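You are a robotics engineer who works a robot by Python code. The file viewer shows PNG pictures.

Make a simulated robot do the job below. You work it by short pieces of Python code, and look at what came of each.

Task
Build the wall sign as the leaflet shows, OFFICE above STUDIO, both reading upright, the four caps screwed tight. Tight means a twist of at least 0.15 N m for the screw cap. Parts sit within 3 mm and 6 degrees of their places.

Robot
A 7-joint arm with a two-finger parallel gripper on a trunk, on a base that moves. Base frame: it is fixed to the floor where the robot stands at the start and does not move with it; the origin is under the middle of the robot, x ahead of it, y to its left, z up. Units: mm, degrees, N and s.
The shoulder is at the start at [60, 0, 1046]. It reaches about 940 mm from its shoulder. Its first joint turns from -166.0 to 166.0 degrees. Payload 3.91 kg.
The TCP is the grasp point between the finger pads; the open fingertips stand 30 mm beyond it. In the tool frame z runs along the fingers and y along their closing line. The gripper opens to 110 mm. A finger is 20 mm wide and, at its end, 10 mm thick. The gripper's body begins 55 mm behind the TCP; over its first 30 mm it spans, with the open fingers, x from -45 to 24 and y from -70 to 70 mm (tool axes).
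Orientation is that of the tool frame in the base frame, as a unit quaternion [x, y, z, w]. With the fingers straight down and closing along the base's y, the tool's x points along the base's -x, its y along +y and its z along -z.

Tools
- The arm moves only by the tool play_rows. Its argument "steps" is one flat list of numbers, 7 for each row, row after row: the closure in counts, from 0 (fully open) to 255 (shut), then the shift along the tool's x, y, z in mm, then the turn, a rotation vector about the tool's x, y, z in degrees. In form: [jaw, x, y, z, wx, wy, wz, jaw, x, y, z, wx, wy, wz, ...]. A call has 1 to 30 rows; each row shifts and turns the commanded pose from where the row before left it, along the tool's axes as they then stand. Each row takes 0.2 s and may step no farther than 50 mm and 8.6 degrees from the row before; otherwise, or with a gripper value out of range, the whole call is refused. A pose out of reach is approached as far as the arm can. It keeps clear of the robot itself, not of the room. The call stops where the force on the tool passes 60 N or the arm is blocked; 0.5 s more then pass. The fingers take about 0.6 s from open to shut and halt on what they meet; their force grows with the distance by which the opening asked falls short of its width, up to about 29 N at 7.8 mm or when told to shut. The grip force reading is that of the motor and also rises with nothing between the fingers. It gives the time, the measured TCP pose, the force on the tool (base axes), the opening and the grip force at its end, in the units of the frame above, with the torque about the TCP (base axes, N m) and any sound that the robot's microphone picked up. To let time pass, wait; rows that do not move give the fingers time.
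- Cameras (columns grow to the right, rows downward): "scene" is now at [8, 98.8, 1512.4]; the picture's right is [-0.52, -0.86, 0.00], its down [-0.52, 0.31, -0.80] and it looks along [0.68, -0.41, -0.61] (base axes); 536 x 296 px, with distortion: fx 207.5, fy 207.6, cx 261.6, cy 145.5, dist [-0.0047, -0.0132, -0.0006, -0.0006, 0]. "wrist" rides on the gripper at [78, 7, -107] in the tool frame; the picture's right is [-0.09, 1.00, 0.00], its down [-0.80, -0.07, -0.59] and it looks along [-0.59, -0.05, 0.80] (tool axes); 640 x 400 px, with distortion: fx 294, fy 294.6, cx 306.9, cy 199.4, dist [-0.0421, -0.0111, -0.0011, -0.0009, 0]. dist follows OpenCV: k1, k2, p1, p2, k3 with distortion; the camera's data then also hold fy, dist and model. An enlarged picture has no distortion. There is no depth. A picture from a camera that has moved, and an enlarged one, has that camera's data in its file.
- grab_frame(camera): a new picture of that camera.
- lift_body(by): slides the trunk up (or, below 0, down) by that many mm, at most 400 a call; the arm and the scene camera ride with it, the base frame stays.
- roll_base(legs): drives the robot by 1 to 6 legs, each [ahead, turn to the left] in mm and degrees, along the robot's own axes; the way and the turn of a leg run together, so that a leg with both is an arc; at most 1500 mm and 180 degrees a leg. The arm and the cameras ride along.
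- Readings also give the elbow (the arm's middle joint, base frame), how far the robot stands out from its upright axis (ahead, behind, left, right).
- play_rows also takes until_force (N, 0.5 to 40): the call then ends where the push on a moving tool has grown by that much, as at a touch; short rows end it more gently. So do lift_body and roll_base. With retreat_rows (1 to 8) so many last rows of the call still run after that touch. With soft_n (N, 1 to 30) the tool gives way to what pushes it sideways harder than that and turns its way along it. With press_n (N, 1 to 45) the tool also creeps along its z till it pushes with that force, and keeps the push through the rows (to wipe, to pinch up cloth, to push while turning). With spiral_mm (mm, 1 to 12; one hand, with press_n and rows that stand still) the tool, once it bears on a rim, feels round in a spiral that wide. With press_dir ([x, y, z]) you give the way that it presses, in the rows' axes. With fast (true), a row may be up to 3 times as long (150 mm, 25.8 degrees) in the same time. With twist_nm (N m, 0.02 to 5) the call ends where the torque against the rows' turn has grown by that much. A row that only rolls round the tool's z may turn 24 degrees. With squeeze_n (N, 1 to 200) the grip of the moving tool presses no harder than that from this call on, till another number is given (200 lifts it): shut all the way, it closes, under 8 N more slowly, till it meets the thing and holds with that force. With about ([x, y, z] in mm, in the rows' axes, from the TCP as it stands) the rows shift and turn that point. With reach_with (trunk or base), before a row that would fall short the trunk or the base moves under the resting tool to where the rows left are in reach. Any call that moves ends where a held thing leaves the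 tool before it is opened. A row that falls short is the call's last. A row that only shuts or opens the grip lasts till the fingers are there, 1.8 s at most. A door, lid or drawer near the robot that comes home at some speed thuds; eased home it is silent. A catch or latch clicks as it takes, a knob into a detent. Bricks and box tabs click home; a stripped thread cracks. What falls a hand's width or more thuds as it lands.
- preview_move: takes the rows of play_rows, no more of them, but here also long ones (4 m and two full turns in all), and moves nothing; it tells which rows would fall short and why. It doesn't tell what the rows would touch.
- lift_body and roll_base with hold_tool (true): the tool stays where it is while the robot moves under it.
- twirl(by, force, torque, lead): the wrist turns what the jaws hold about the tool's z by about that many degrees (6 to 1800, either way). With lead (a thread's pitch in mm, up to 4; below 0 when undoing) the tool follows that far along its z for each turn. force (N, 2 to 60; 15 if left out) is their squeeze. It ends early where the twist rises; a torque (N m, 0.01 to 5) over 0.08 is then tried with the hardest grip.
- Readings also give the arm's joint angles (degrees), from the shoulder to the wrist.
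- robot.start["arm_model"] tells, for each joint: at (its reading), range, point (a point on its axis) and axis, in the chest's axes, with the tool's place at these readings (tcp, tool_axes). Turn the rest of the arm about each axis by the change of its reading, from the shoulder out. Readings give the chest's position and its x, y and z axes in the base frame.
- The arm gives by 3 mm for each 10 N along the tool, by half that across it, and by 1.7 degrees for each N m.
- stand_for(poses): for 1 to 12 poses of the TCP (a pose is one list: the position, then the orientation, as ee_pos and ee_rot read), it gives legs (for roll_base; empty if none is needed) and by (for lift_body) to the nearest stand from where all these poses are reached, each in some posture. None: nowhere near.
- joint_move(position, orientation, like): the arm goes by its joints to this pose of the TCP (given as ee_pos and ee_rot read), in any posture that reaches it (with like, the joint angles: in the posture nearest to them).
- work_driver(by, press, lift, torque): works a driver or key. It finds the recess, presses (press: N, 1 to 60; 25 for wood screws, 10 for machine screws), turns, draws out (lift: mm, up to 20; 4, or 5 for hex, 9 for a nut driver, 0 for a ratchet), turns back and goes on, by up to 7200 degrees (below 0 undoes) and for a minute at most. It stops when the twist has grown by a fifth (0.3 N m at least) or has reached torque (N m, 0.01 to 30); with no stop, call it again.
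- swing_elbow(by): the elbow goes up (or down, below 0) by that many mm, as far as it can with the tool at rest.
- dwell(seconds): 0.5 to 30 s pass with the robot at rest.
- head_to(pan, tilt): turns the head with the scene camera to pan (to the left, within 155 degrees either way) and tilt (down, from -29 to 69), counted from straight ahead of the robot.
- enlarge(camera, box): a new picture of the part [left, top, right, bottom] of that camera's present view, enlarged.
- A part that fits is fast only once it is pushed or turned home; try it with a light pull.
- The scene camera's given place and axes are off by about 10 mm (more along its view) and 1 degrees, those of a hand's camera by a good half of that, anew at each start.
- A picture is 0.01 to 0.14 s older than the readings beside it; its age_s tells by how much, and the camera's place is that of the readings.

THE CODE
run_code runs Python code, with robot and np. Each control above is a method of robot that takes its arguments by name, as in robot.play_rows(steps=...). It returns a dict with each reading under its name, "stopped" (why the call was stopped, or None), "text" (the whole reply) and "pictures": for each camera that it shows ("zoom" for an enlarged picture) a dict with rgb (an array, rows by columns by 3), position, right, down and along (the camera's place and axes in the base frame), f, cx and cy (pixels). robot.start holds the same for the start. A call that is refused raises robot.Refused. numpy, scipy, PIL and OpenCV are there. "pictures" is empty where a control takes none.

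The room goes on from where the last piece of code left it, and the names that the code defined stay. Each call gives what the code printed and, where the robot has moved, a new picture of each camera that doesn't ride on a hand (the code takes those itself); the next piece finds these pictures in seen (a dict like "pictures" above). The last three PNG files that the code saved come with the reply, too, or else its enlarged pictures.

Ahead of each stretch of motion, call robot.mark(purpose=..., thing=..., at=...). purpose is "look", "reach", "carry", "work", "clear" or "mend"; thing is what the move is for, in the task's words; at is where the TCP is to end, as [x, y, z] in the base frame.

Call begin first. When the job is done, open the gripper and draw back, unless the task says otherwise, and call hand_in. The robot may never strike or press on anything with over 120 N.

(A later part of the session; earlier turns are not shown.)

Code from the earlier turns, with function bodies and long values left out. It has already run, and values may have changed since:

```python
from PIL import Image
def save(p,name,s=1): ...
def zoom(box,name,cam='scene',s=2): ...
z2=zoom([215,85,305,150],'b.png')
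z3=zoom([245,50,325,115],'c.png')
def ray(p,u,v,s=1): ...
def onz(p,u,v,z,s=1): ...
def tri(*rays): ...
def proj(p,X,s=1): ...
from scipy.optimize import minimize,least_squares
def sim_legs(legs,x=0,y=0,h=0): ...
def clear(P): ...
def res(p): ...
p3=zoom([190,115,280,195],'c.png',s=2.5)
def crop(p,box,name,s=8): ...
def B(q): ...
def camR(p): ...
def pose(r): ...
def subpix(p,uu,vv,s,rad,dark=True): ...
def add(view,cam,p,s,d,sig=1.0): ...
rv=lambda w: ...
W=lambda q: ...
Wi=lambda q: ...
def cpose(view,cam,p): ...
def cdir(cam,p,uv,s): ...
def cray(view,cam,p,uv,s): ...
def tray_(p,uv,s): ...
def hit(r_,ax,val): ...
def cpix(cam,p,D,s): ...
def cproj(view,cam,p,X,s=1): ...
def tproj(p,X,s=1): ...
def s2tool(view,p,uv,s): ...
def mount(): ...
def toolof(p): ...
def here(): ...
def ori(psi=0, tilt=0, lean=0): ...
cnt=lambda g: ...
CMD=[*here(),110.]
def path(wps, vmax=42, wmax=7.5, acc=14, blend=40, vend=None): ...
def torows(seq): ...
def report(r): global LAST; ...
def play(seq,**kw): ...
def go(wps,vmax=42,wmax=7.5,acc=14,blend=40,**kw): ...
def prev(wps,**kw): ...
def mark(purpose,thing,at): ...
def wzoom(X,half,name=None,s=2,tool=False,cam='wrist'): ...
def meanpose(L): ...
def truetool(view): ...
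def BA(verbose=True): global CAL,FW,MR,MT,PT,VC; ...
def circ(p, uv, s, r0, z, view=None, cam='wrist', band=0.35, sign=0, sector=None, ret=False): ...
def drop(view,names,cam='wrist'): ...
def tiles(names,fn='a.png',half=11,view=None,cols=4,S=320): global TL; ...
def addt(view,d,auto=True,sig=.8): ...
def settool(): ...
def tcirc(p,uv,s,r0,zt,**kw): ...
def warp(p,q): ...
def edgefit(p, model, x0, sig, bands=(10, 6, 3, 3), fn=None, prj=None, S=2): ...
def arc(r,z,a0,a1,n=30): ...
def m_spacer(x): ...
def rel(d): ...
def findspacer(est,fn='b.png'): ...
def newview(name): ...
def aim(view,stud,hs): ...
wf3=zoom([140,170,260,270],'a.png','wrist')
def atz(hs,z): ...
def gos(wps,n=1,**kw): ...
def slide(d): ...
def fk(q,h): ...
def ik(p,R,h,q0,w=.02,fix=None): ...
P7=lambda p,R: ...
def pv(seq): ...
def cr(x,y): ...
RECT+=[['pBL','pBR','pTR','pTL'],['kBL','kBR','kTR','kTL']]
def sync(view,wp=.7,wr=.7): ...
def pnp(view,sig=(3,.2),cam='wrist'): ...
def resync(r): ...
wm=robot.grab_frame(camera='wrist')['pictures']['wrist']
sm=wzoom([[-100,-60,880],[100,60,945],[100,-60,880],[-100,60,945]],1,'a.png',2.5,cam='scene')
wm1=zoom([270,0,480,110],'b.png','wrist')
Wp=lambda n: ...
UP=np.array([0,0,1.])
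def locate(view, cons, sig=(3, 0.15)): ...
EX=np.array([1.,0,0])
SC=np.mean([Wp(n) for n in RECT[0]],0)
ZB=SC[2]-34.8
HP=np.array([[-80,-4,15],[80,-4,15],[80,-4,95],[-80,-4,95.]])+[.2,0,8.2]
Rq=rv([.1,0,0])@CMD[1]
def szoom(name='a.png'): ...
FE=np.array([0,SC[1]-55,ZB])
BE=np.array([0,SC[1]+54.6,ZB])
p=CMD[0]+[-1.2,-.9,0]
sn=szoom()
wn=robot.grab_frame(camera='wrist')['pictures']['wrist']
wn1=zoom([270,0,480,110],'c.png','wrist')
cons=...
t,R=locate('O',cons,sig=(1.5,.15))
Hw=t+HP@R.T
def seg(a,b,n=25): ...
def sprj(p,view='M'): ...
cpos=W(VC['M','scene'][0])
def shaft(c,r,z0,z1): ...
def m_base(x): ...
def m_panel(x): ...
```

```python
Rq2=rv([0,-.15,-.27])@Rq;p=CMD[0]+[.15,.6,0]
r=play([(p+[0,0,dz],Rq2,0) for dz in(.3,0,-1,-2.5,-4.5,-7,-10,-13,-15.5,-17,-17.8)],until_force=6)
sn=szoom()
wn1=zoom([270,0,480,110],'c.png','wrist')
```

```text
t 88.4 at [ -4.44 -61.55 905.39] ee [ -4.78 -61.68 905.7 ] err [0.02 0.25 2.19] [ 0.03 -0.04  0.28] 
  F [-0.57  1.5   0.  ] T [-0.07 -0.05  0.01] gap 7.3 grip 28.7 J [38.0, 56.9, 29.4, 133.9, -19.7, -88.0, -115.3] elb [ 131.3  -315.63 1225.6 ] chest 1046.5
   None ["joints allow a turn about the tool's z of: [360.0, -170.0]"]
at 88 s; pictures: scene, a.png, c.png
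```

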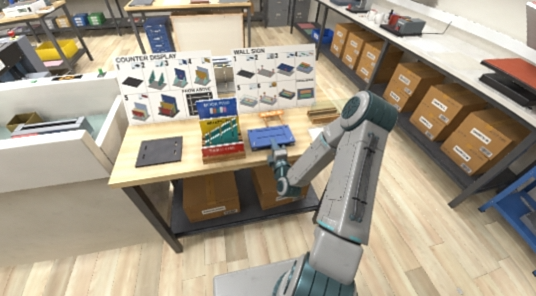

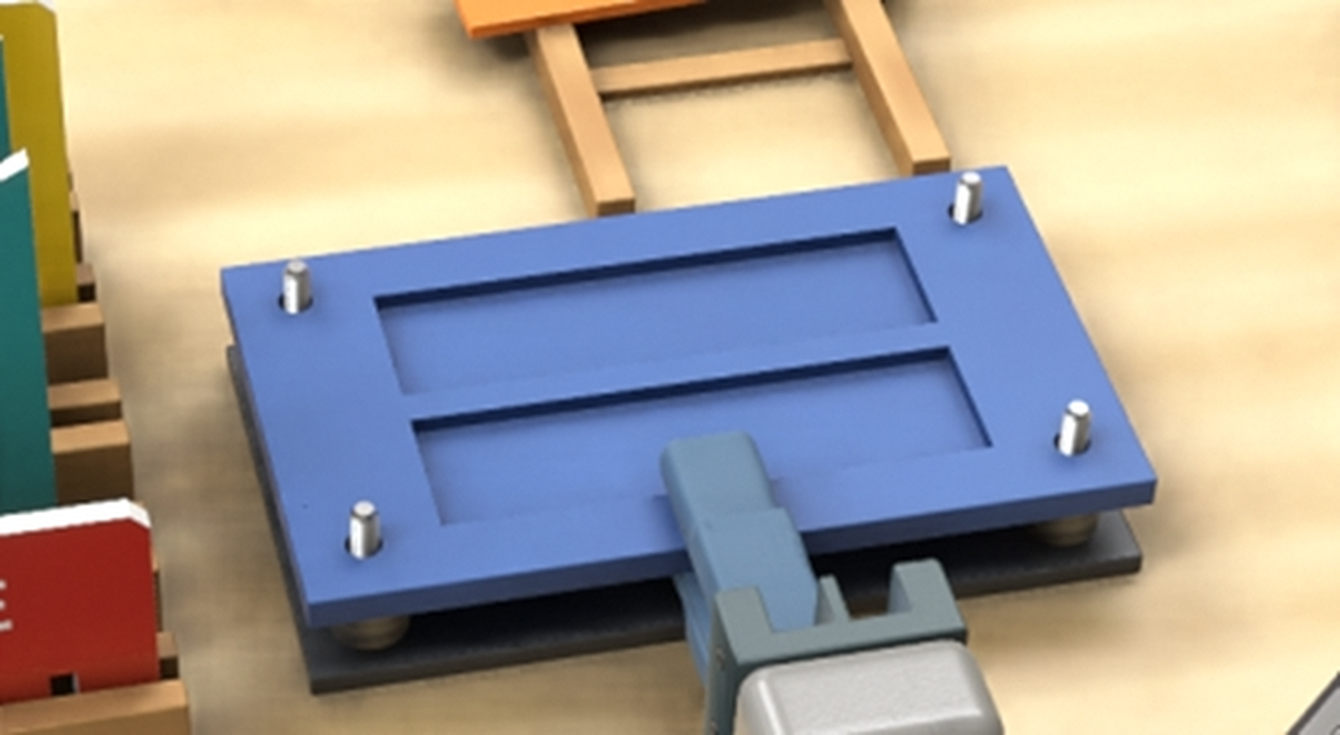

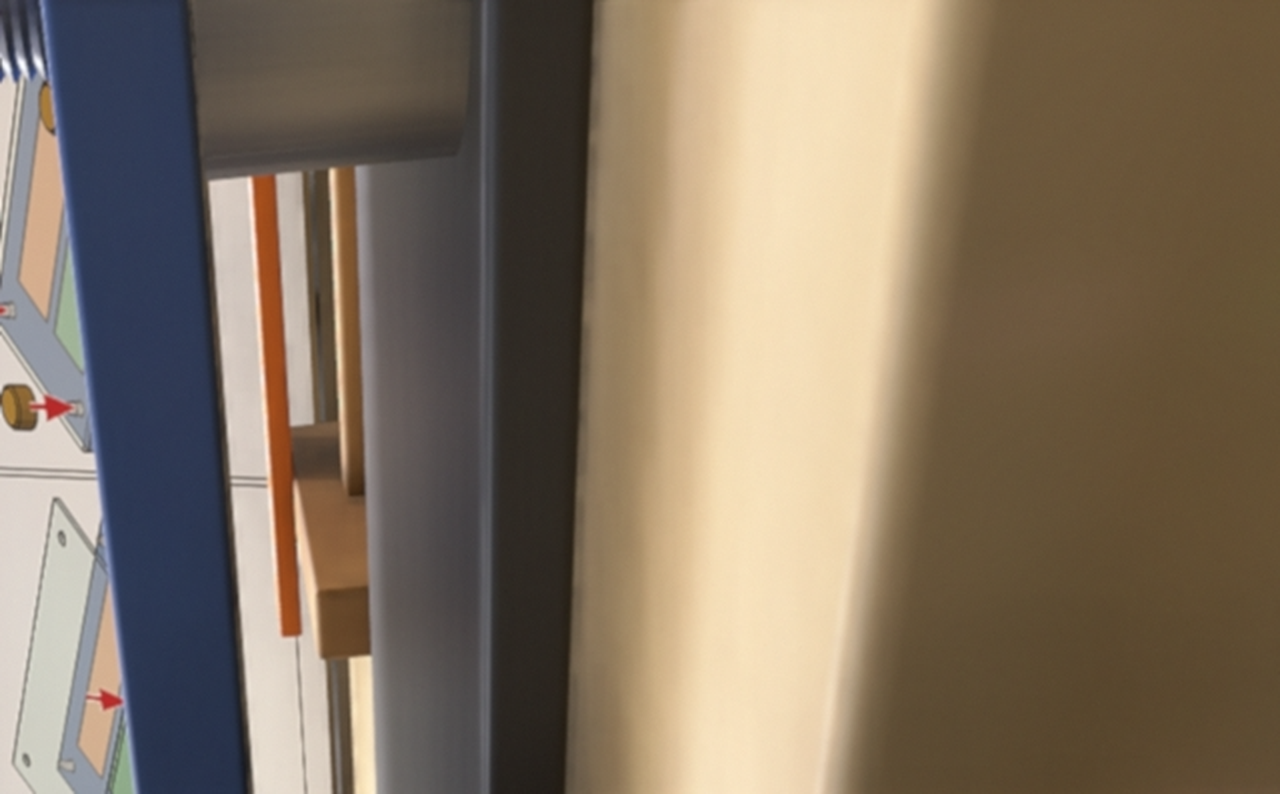

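```python
xs=edgefit(sn,m_panel,[-2,2,907,0,0,-.1,0,3.7],np.array([3,3,.02,.02,.02,1,.3,.3]),bands=(2,1.5,1.5),prj=sprj(sn))
for uv in[(1003,20),(1043,20),(888,700),(958,680)]: print('card',hit(cray('F','wrist',wf3,uv,2),0,-131))
print('card top',tri(cray('0','scene',z2,(537,80),2),cray('M','wrist',wm,(425,465),2)),tri(cray('0','scene',z2,(531,78),2),cray('A','scene',p3,(722,33),2.5)),tri(cray('0','scene',z3,(255,300),2),cray('A','scene',p3,(308,76),2.5)))
p=CMD[0]+[0,0,.6];R=CMD[1]
wps=[(p+[0,-36,0],R,13,9),(p+[0,-36,70],R,20,30),(np.array([-10,-50,1040]),ori(90),46)]
prev(wps)
mark('clear','blue panel',[-10,-50,1040])
r=play([(p,R,13)])
assert r['finger_gap']>10 and abs(r['wrist_force'][2])<5
r=go(wps,acc=10)
assert not r['stopped']
mark('reach','STUDIO strip',[-204.7,165.6,909])
r=robot.roll_base(legs=[[136,0]]);resync(r);print(r['robot x, y, heading'])
wp_=robot.grab_frame(camera='wrist')['pictures']['wrist'];save(wp_,'a.png',2)
```

```text
edgefit [ -1.58   2.31 907.     0.01   0.01  -0.07  -0.24   3.6 ] mad 0.44
card [-131.     96.49  885.73]
card [-131.     92.29  886.19]
card [-131.     96.49  964.45]
card [-131.     90.99  963.02]
card top (array([-140.62,   90.63, 1057.51]), [10.502631995913625, 10.502631995913383]) (array([-131.37,   93.1 , 1055.5 ]), [0.46136853832630514, 0.46136853832612557]) (array([-288.11,   95.63, 1056.9 ]), [0.6662105284759304, 0.6662105284759219])
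17 rows every row is in reach
t 88.9 at [ -4.44 -61.43 905.23] ee [ -4.68 -61.65 905.5 ] err [0.02 0.37 1.43] [ 0.01 -0.05  0.27] 
  F [-0.05 -0.85 -0.7 ] T [0.   0.02 0.01] gap 13.2 grip 0.0 J [38.0, 56.9, 29.4, 133.9, -19.7, -88.0, -115.2] elb [ 131.3  -315.63 1225.6 ] chest 1046.4
   None ["joints allow a turn about the tool's z of: [360.0, -180.0]"]
t 93.0 at [ -11.85  -47.68 1043.14] ee [ -12.12  -47.83 1042.3 ] err [-1.85  2.32  3.14] [-0.15 -0.25 -0.13] 
  F [-0.3   0.64 -0.9 ] T [-0.03 -0.04 -0.01] gap 45.3 grip 0.0 J [4.7, 27.8, 0.0, 87.9, -0.3, 64.4, -95.2] elb [ -42.82 -377.7  1367.3 ] chest 1047.0
   None ["joints allow a turn about the tool's z of: [310.0, -120.0]"]
  resynced
t 94.7 at [  -8.04   86.97 1041.43] ee [  -9.08   86.31 1041.8 ] err [ 0.52  0.33 -0.18] [-0.04  0.03  0.04] 
  F [-0.16 -0.15  0.3 ] T [-0.03  0.01 -0.03] gap 45.3 grip 0.0 J [4.8, 27.8, 0.0, 88.1, -0.3, 64.3, -95.2] elb [ -44.17 -239.57 1367.9 ] chest 1046.3
[1047.2, 139.6, -107.8]
at 95 s; pictures: scene, a.png
```

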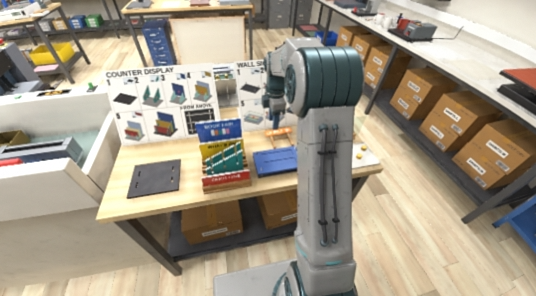

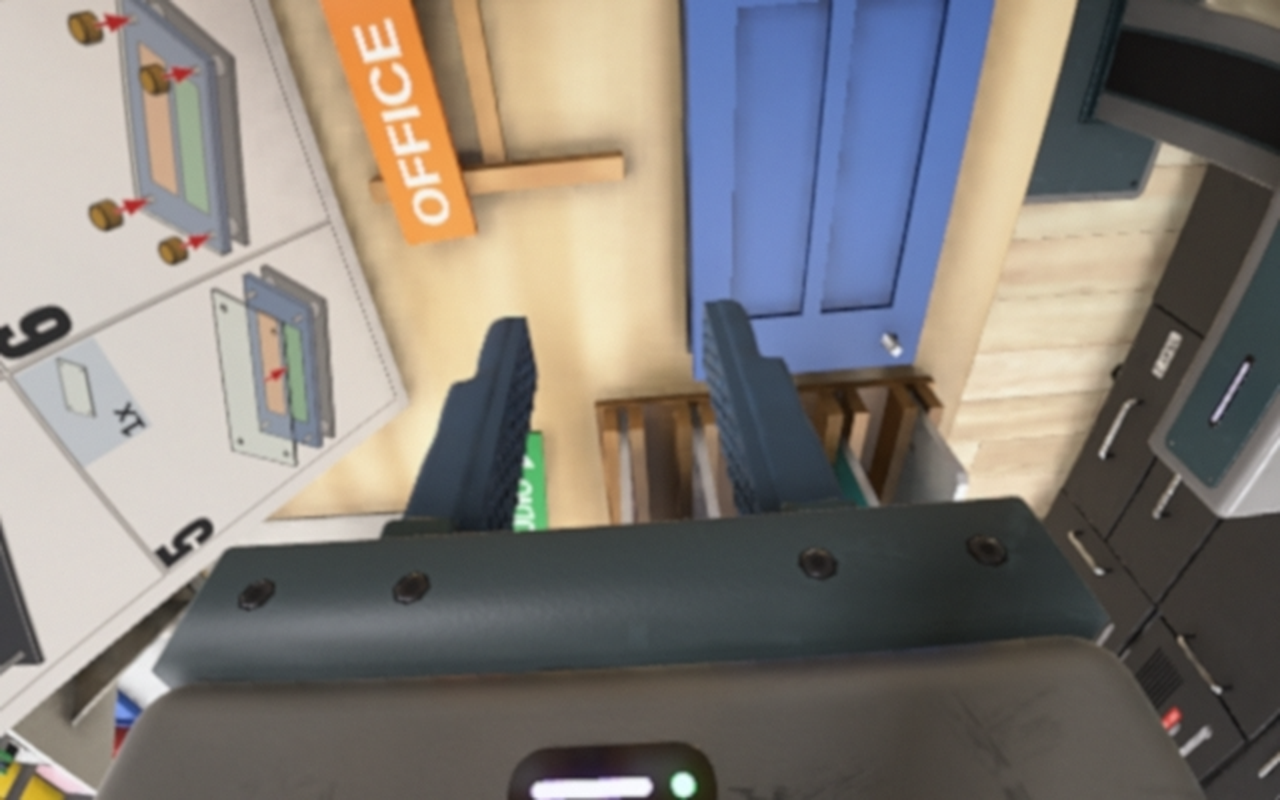

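```python
newview('P')
wp1=zoom([335,0,500,100],'a.png','wrist')
wp2=zoom([335,100,500,200],'b.png','wrist')
tiles(['studFL','oFL','oBL','gFR'],'c.png',view='P')
sp=szoom('d.png');Image.open('a.png').save('a.png');Image.open('b.png').save('b.png');Image.open('c.png').save('c.png')
```

```text
at 95 s; pictures: a.png, b.png, c.png
```

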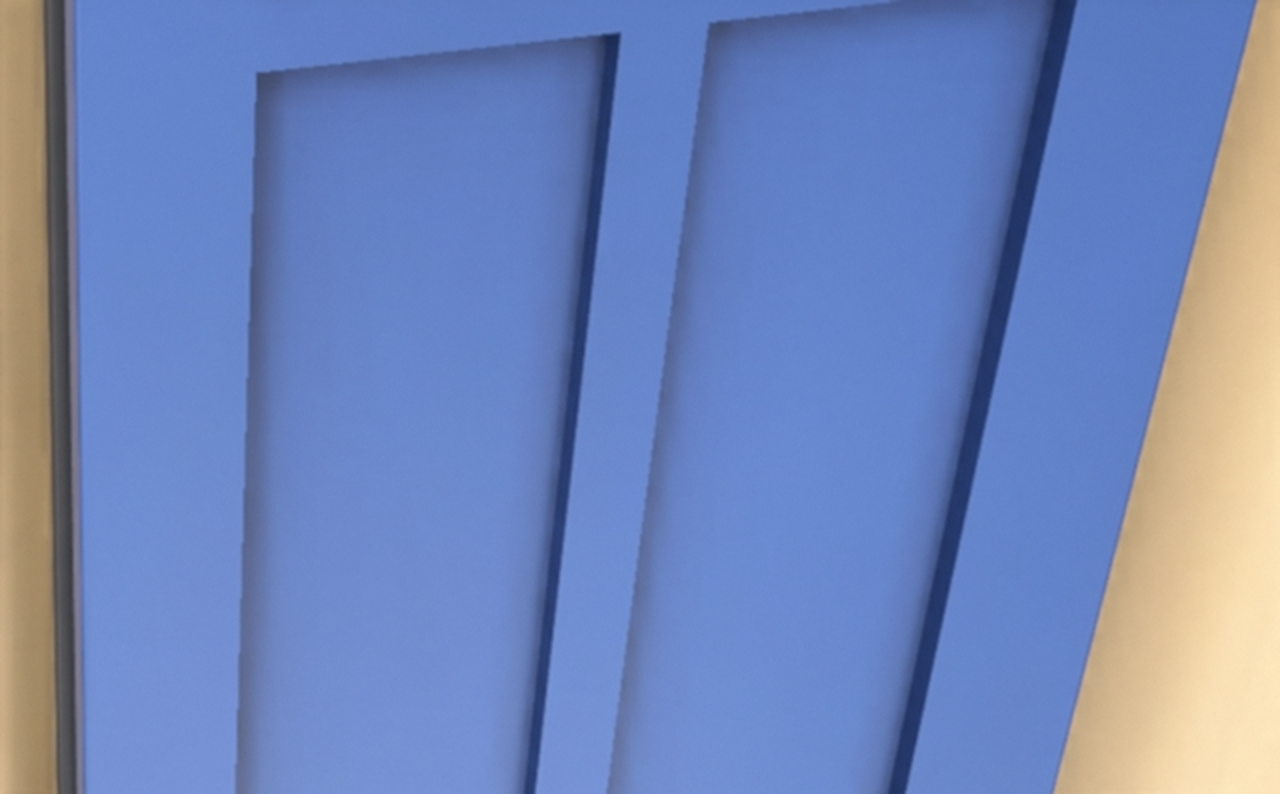

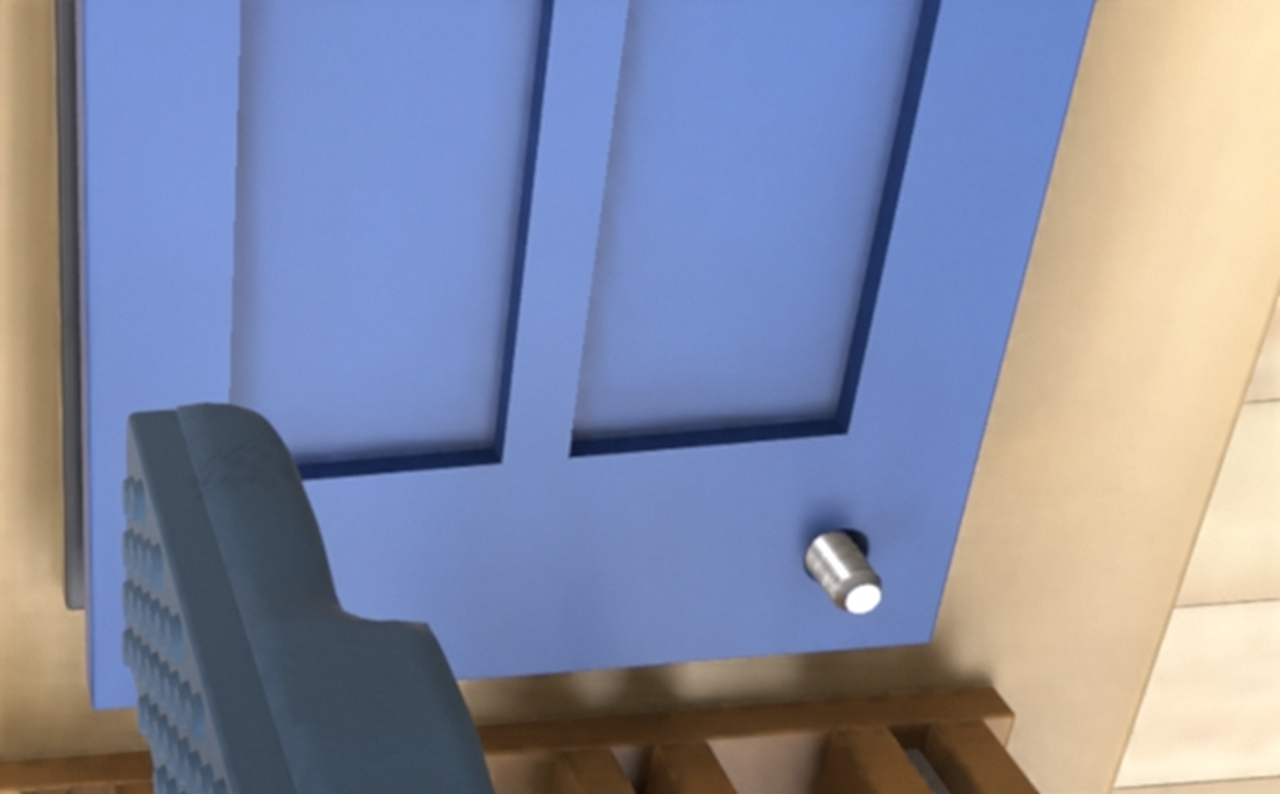

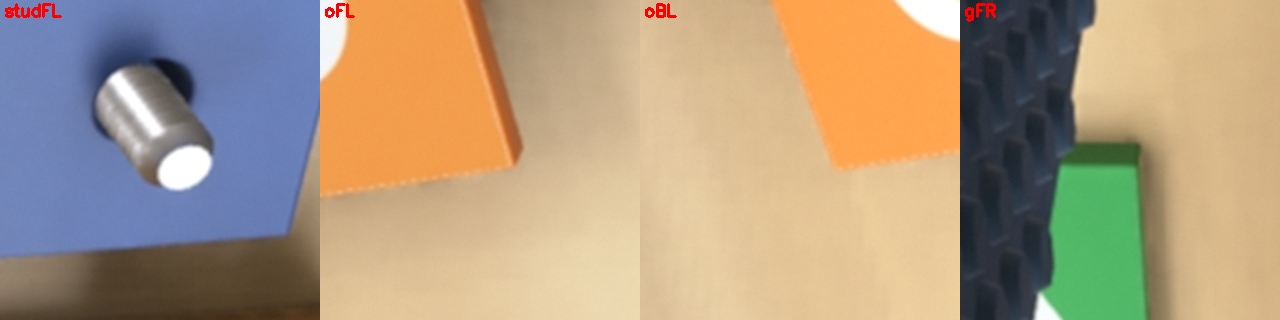

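```python
addt('P',{'studFL':(184,167),'oFL':(514,167),'oBL':(838,170),'gFR':(1138,165)})
t,R=pnp('P');ZP=ZB+24
for pp,uv in[(wp1,(256,72)),(wp1,(622,32)),(wp1,(708,22)),(wp1,(1076,0)),(wp2,(230,400)),(wp2,(502,463)),(wp2,(569,458)),(wp2,(849,434)),(wp2,(932,642)),(wp2,(93,710))]: print(hit(cray('P','wrist',pp,uv,2),2,ZP))
print('depth',hit(cray('P','wrist',wp2,(837,418),2),0,hit(cray('P','wrist',wp2,(849,434),2),2,ZP)[0]))
sync('P',.7,.5)
GC=np.mean([Wp(n) for n in RECT[2]],0);e=Wp('gFR')+Wp('gBR')-Wp('gFL')-Wp('gBL');gy=np.degrees(np.arctan2(e[1],e[0]));print(GC,gy)
Rs=ori(90+gy)
wps=[(np.array([-50,168,975]),ori(88),44,45),(np.array([GC[0],GC[1]+2,945]),Rs,44,12),(np.array([GC[0],GC[1],920]),Rs,44)]
prev(wps)
r=gos(wps,acc=9,vmax=36)
newview('Q')
wq=robot.grab_frame(camera='wrist')['pictures']['wrist'];save(wq,'a.png',2)
sq=zoom([180,60,280,170],'b.png')
```

```text
circ [658 409] [658.25 409.32] r 2.06 mad 0.02 [-82.41 -39.69 917.74]
  pnp [0.47 2.56 0.82] [-0.05 -0.14  0.07] {'studFL': [-0.6, 0.3], 'oFL': [0.7, 0.7], 'oBL': [-2.4, -1.2], 'gFR': [3.8, 0.0]}
  true [  -7.83   89.01 1042.23] true-cmd [0.73 2.37 0.62] [-0.05 -0.14  0.07]
[ 60.46  39.49 906.93]
[ 60.48   5.27 906.93]
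[ 60.53  -2.68 906.93]
[ 59.13 -36.79 906.93]
[-53.04  39.18 906.93]
[-64.96   5.19 906.93]
[-65.05  -3.05 906.93]
[-64.96 -37.19 906.93]
[-97.29 -54.12 906.93]
[-97.56  56.22 906.93]
depth [-64.96 -37.37 902.7 ]
[-205.01  166.63  881.27] -6.544902639830475
10 rows every row is in reach
t 97.4 at [-207.16  165.63  920.02] ee [-206.72  165.64  920.7 ] err [-2.15 -0.99  0.02] [0.12 0.29 0.15] 
  F [-0.17 -0.79 -0.1 ] T [-0.    0.01  0.02] gap 45.3 grip 0.2 J [-13.2, 49.0, 1.2, 71.1, -0.8, 59.9, -69.9] elb [-129.53 -148.19 1267.1 ] chest 1046.3
   None ["joints allow a turn about the tool's z of: [270.0, -130.0]"]
at 97 s; pictures: scene, a.png, b.png
```

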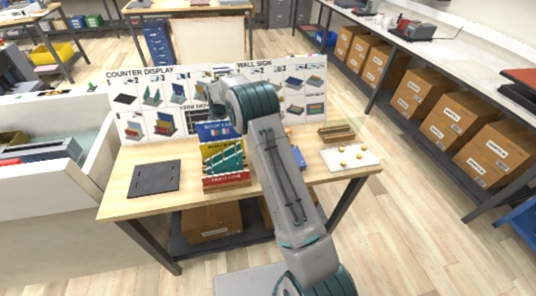

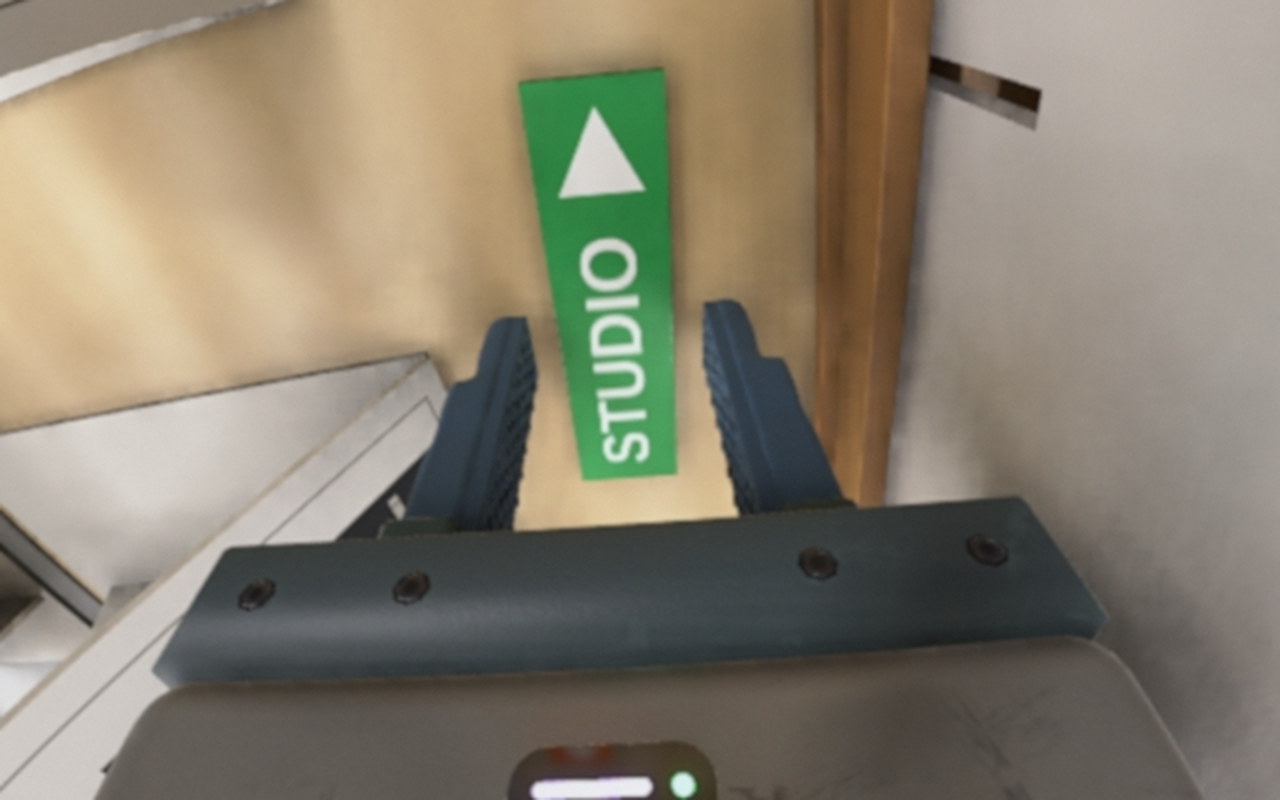

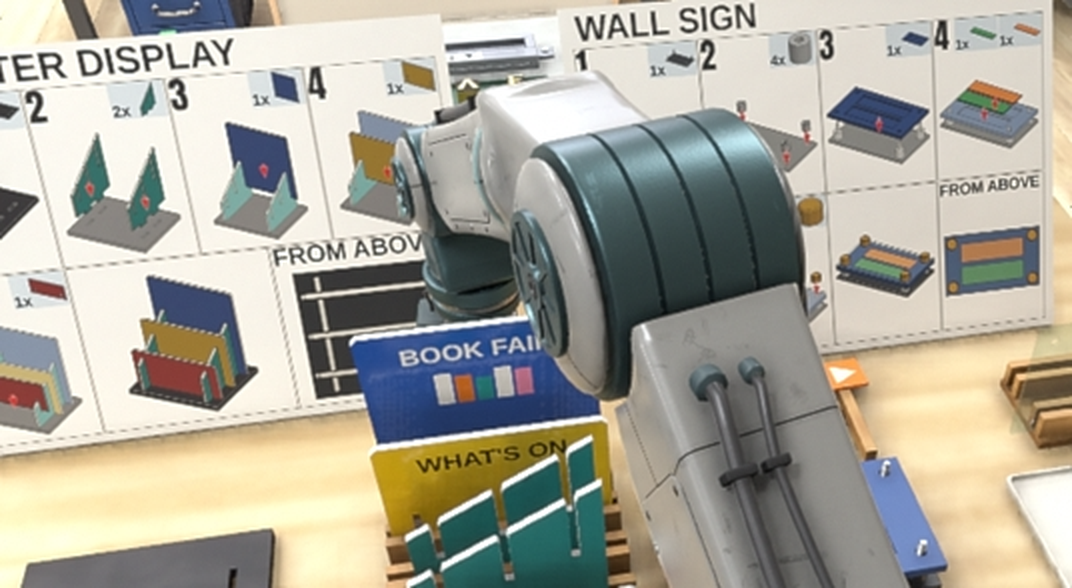

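```python
def m_strip(x,xs=((-58,58),)):
    T=lambda P:P@rv(x[3:6]).T+x[:3];a,b=x[6]/2,x[7]/2
    L=[(seg([a,-b+2,0],[a,b-2,0]),0),(seg([-a,-b+2,0],[-a,b-2,0]),0)]
    for u0,u1 in xs: L+=[(seg([u0,-b,0],[u1,-b,0]),0),(seg([u0,b,0],[u1,b,0]),0)]
    return [(T(p),s) for p,s in L]
wq1=zoom([250,20,360,262],'a.png','wrist')
xg=edgefit(wq1,m_strip,[1,0,39,0,0,0,123.2,32.4],np.array([5,5,.02,.2,.2,2,3,2]),fn='a.png')
xg=edgefit(wq1,m_strip,[1,0,39,0,0,0,123.2,32.4],np.array([5,5,5,.2,.2,2,.01,2]))
tg=rel([xg[0],xg[1],0]);Rs2=CMD[1]@rv([0,0,xg[5]])
r=play([(tg+[0,0,-dz],Rs2,44) for dz in(2,5,7.5,9.3,10.5,11.5,12.4,13.2,14,14.8)],until_force=2.5)
wq1=zoom([250,10,360,262],'b.png','wrist')
xg2=edgefit(wq1,m_strip,[0,0,26.5,0,0,0,123.2,32.4],np.array([5,5,5,.2,.2,2,.01,2]),fn='b.png')
wq2=zoom([235,130,385,200],'c.png','wrist')
```

```text
edgefit [  1.46  -0.7   39.    -0.    -0.02   0.12 124.07  32.84] mad 0.19
  edgefit [  2.03  -0.66  37.98  -0.    -0.02   0.12 123.2   32.62] mad 0.17
t 99.5 at [-202.47  167.29  909.84] ee [-203.18  167.37  910.3 ] err [0.45 0.24 4.64] [0.09 0.24 0.29] 
  F [1.67 1.04 0.3 ] T [-0.03  0.01 -0.01] gap 45.3 grip 0.1 J [-12.9, 49.7, 1.3, 71.4, -0.9, 58.8, -70.2] elb [-128.99 -145.19 1265.  ] chest 1046.3
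   stopped in row 8: the force on the tool changed by as much as was asked; the commanded pose now lies on the row's line, as far along as the tool got ["joints allow a turn about the tool's z of: [270.0, -130.0]", "stopped in row 8: the force on the tool changed by as much as was asked; the commanded pose now lies on the row's line, as far along as the tool got"]
  resynced
  edgefit [ -1.49   0.64  27.58  -0.01  -0.01   0.16 123.2   32.58] mad 0.18
at 100 s; pictures: scene, a.png, b.png, c.png
```

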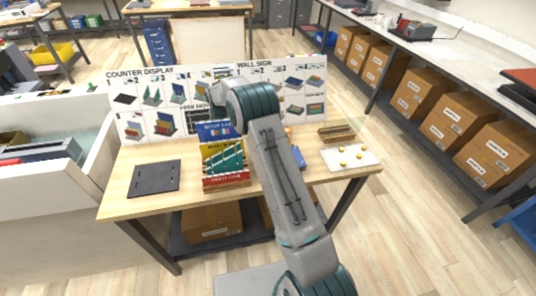

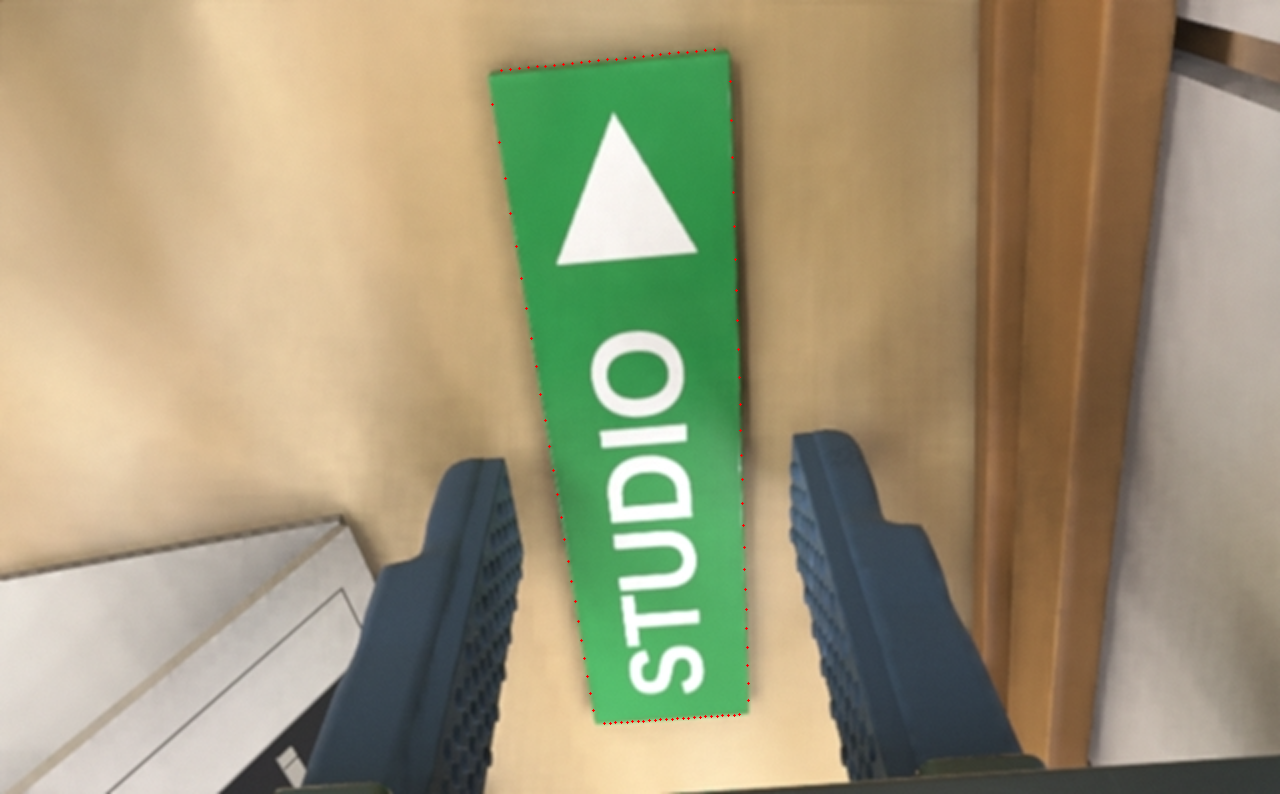

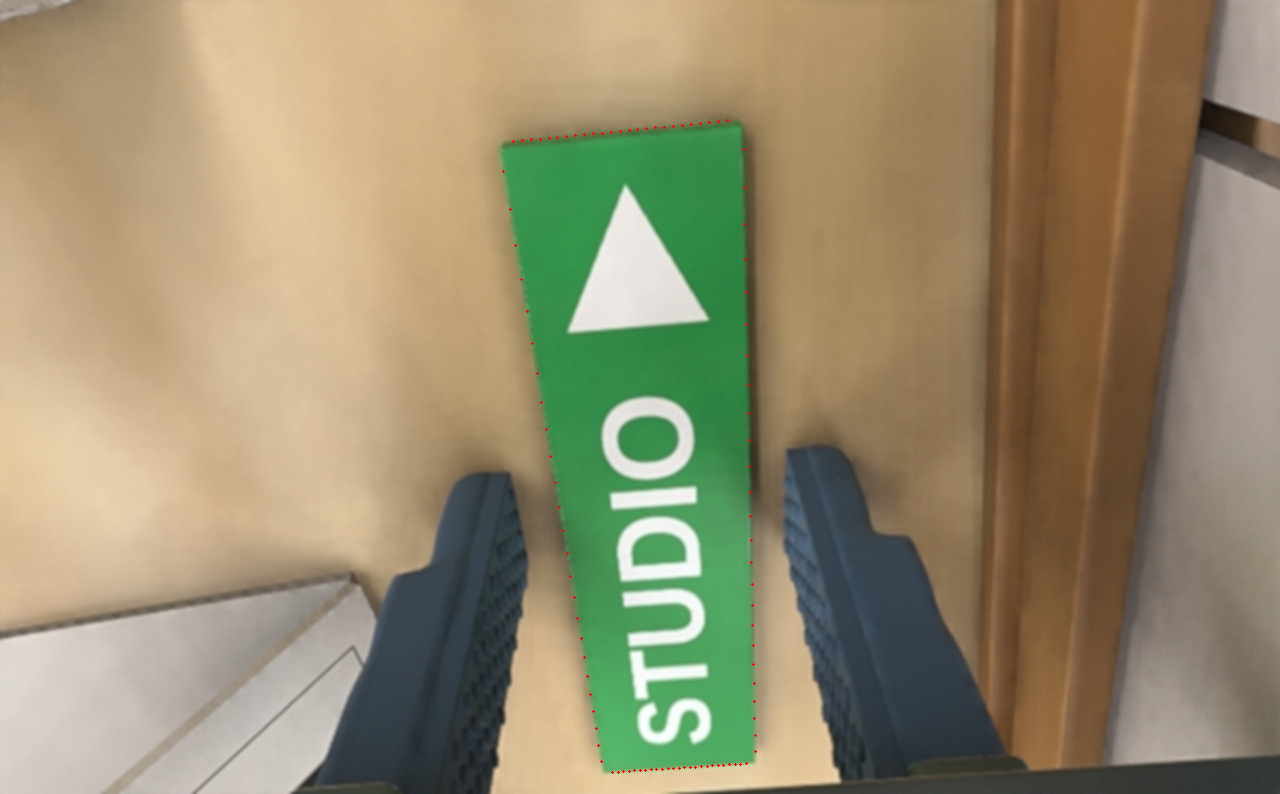

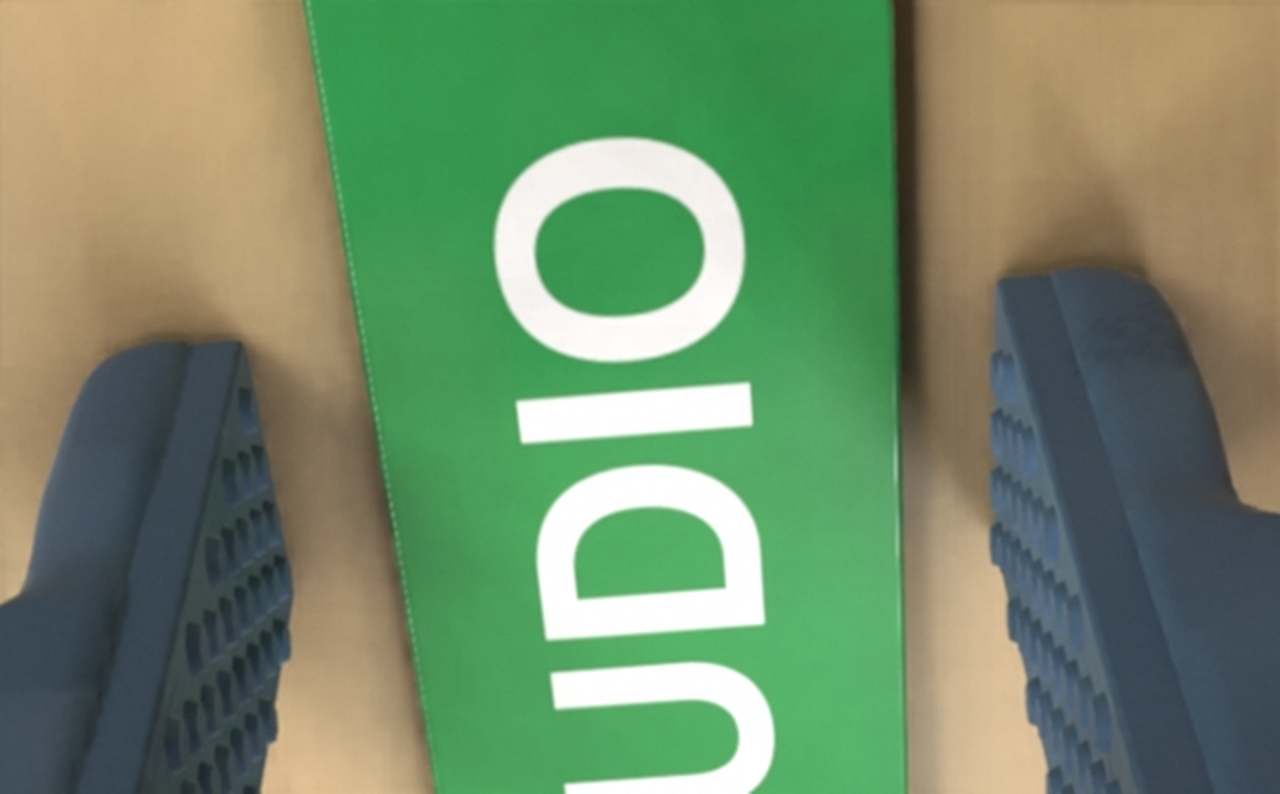

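```python
print('thick',hit(cray('F','wrist',wf3,(625,97),2),0,Wp('gFR')[0]),hit(cray('F','wrist',wf3,(620,120),2),0,Wp('gFR')[0]))
CMD[0]=np.array([tg[0],tg[1],909.4]);CMD[1]=rv([.08,.2,.2])@Rs2
r=play([(CMD[0],CMD[1],0)],squeeze_n=15)
assert 28<r['finger_gap']<35
PF=np.array([-2.25,-19.9,ZP]);PB=np.array([-2.25,22.3,ZP])
mark('carry','STUDIO strip',PF+[0,0,30])
p=CMD[0]
wps=[(p+[0,0,40],CMD[1],0,25),(np.array([-15,150,975]),ori(88),0,50),(PF+[1.3,0,62],ori(90),0,16),(PF+[1.3,0,37],ori(90),0)]
r=gos(wps,acc=9,vmax=36)
newview('R')
wr=robot.grab_frame(camera='wrist')['pictures']['wrist'];save(wr,'a.png',2)
wr1=zoom([205,10,385,110],'b.png','wrist')
wr2=zoom([255,200,365,266],'c.png','wrist')
```

```text
thick [-145.45  143.42  877.67] [-145.45  143.16  881.23]
t 100.5 at [-203.82  166.6   909.54] ee [-203.55  167.57  910.4 ] err [-0.9  -0.45  0.14] [ 0.02 -0.11 -0.42] 
  F [-0.41 -0.02 -0.2 ] T [ 0.01  0.01 -0.01] gap 32.1 grip 13.5 J [-13.0, 49.8, 1.2, 71.3, -0.9, 58.8, -69.8] elb [-131.49 -145.24 1264.1 ] chest 1046.3
   None ['mean force: [-0.1, 0.14, 0.52]', "joints allow a turn about the tool's z of: [270.0, -130.0]"]
t 103.7 at [ -4.42 -19.71 942.62] ee [ -4.22 -20.66 944.  ] err [-3.47  0.19 -1.31] [ 0.26 -0.23 -0.49] 
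  F [ 0.05  0.85 -0.9 ] T [ 0.02 -0.   -0.03] gap 32.1 grip 13.4 J [9.7, 21.6, 3.4, 117.1, -2.2, 41.2, -95.2] elb [ -32.28 -276.82 1386.2 ] chest 1046.3
   None ["joints allow a turn about the tool's z of: [330.0, -130.0]"]
at 104 s; pictures: scene, a.png, b.png, c.png
```

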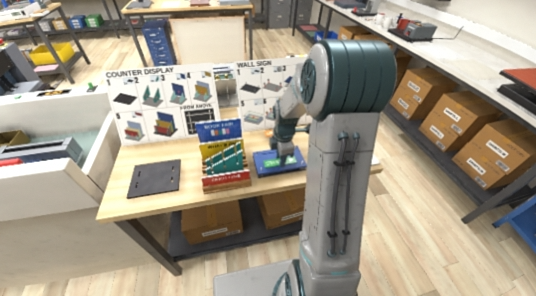

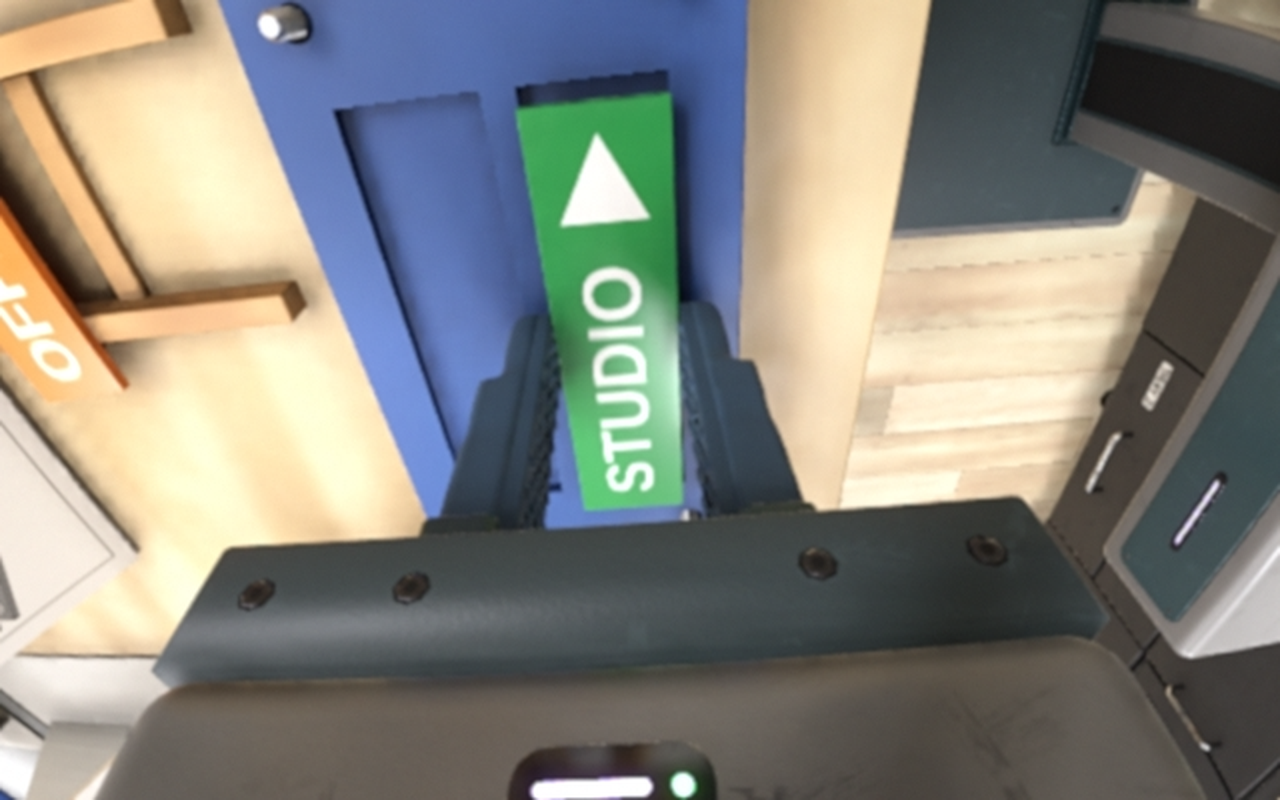

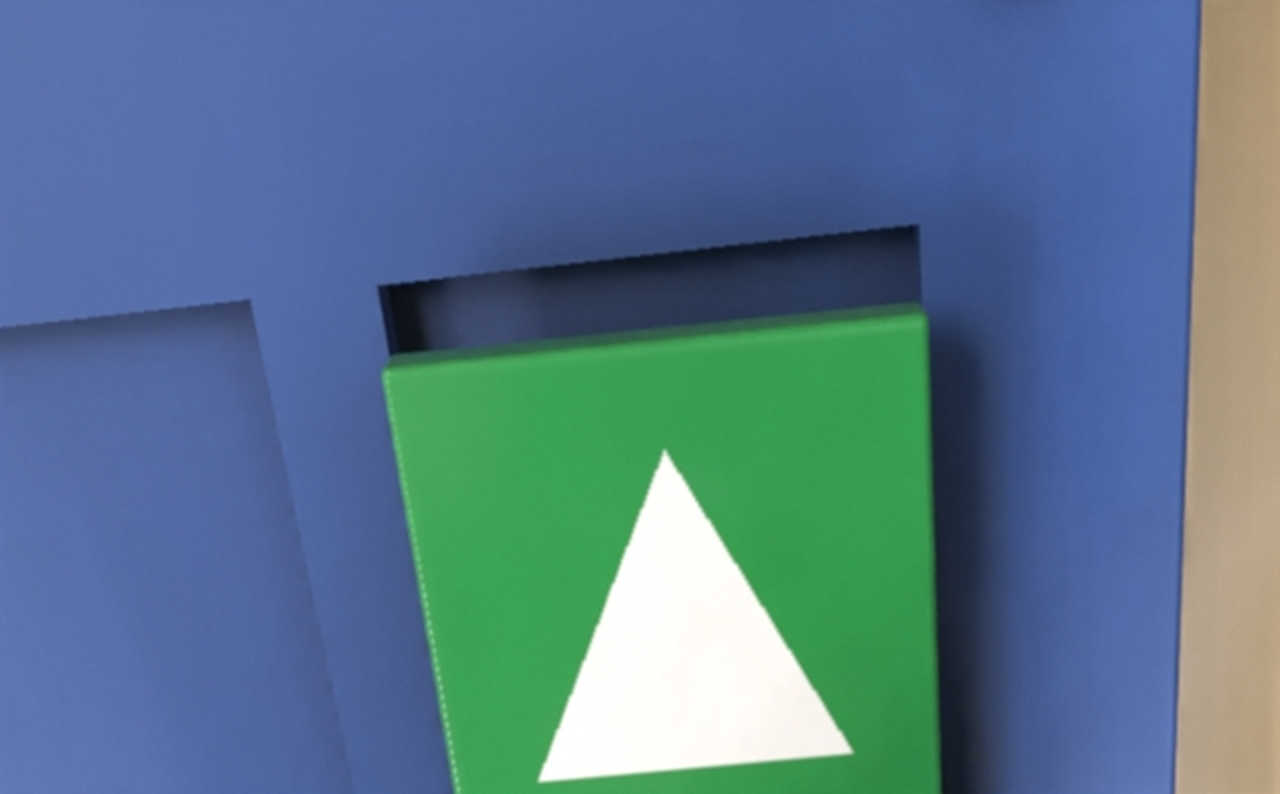

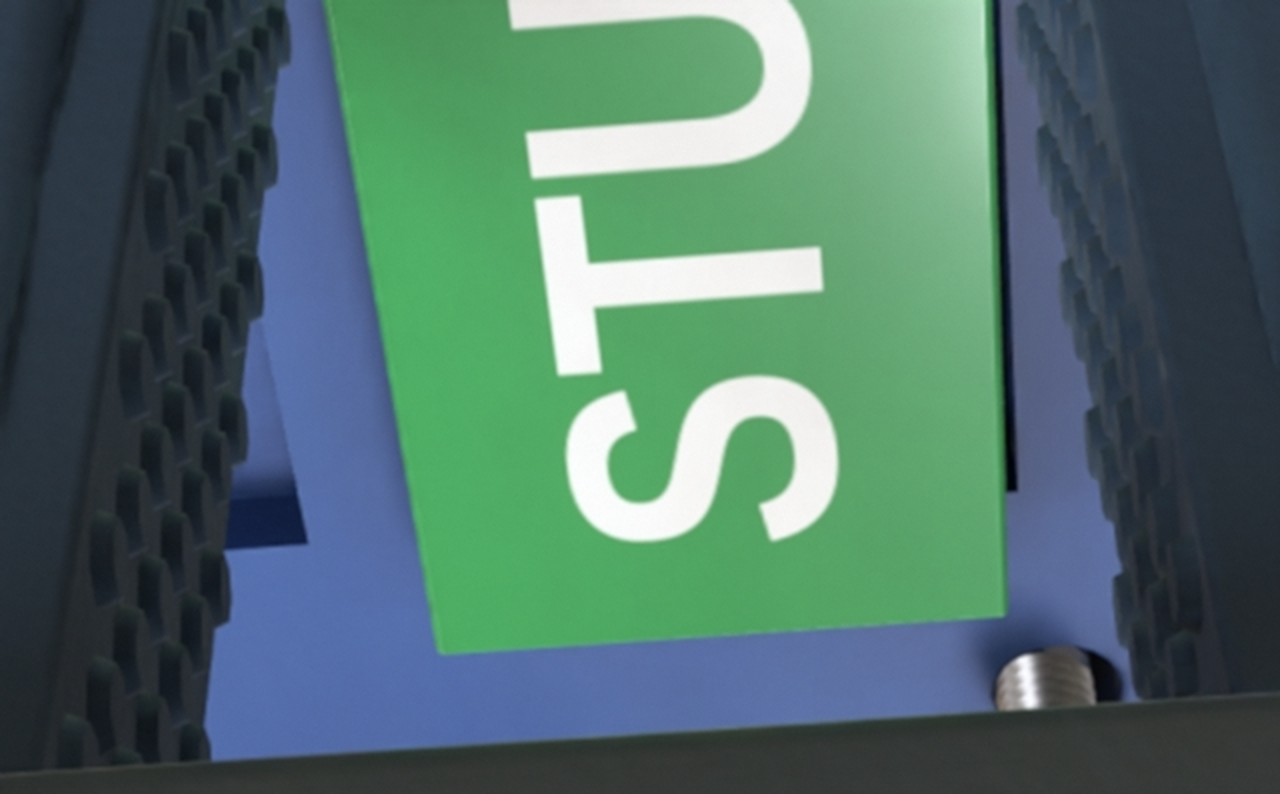

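```python
def fitpts(obs,x0,sig,model):
    f=lambda x:np.r_[np.concatenate([(tproj(p,model(x,P),2)[0]-uv)/1.5 for p,uv,P in obs]),(x-x0)/sig]
    s=least_squares(f,np.array(x0,float));print('  fit',s.x,'res',s.fun[:2*len(obs)].round(1));return s.x
rigid=lambda x,P:rv(x[3:6])@np.array(P,float)+x[:3]
# tool axes here: x=+X, y=-Y
xpn=fitpts([(wr1,(378,286),(62.75,4.05,0)),(wr1,(918,224),(62.75,38.2,0)),(wr1,(251,299),(62.75,-4.05,0)),(wr2,(1017,491),(-62.75,38.2,0)),(wr2,(308,543),(-62.75,-4.05,0)),(wr,(334,110),(62.75,-38.2,0))],[0,-21,36,0,0,0],np.array([9,9,9,.3,.3,3]),rigid)
sm_=lambda x,P:rv(x[3:6])@(np.array(P)*[x[6]/2,x[7]/2,0])+x[:3]
xst=fitpts([(wr1,(381,372),(1,-1,0)),(wr1,(928,316),(1,1,0)),(wr2,(1007,616),(-1,1,0)),(wr2,(438,656),(-1,-1,0))],[0,0,27.3,0,0,0,123.2,32.6],np.array([9,9,.5,.5,.5,3,.6,.6]),sm_)
pc=rigid(xpn,(0,21.125,0));print('pocket - strip',pc-xst[:3],xpn[3:6]-xst[3:6])
```

```text
fit [ -0.05 -20.78  37.31  -0.1   -0.36  -0.59] res [-0.4 -0.4  0.4  0.3  0.2  0.4  0.2 -0.2 -0.2 -0.  -0.6  0.2]
  fit [ -1.82   0.1   27.41   0.2    0.33  -0.1  123.    32.68] res [ 0.1 -0.2 -0.1  0.1  0.1  0.1 -0.1 -0.1]
pocket - strip [1.99 0.24 9.85] [-0.3  -0.69 -0.49]
at 104 s; pictures: none, as the robot has not moved
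```

```python
def about(c,w,d):
    R=CMD[1]@rv(w);return CMD[0]+CMD[1]@(np.array(c)+d)-R@np.array(c),R
p,R=about(xst[:3],[-.2,-.45,-.49],[1.9,.25,4.8])
r=gos([(p,R,0)],acc=3)
wr1=zoom([205,10,385,110],'b.png','wrist')
wr2=zoom([255,200,365,266],'c.png','wrist')
```

```text
t 104.6 at [ -0.27 -21.08 940.53] ee [  0.73 -19.75 939.8 ] err [-1.43 -1.05  1.42] [ 0.07 -0.05 -0.42] 
  F [-0.76 -0.24  0.  ] T [-0.   -0.05  0.01] gap 32.1 grip 13.1 J [10.7, 22.1, 3.7, 117.0, -1.6, 41.2, -96.8] elb [ -27.53 -273.57 1383.6 ] chest 1046.3
   None ["joints allow a turn about the tool's z of: [330.0, -130.0]"]
at 105 s; pictures: scene, b.png, c.png
```

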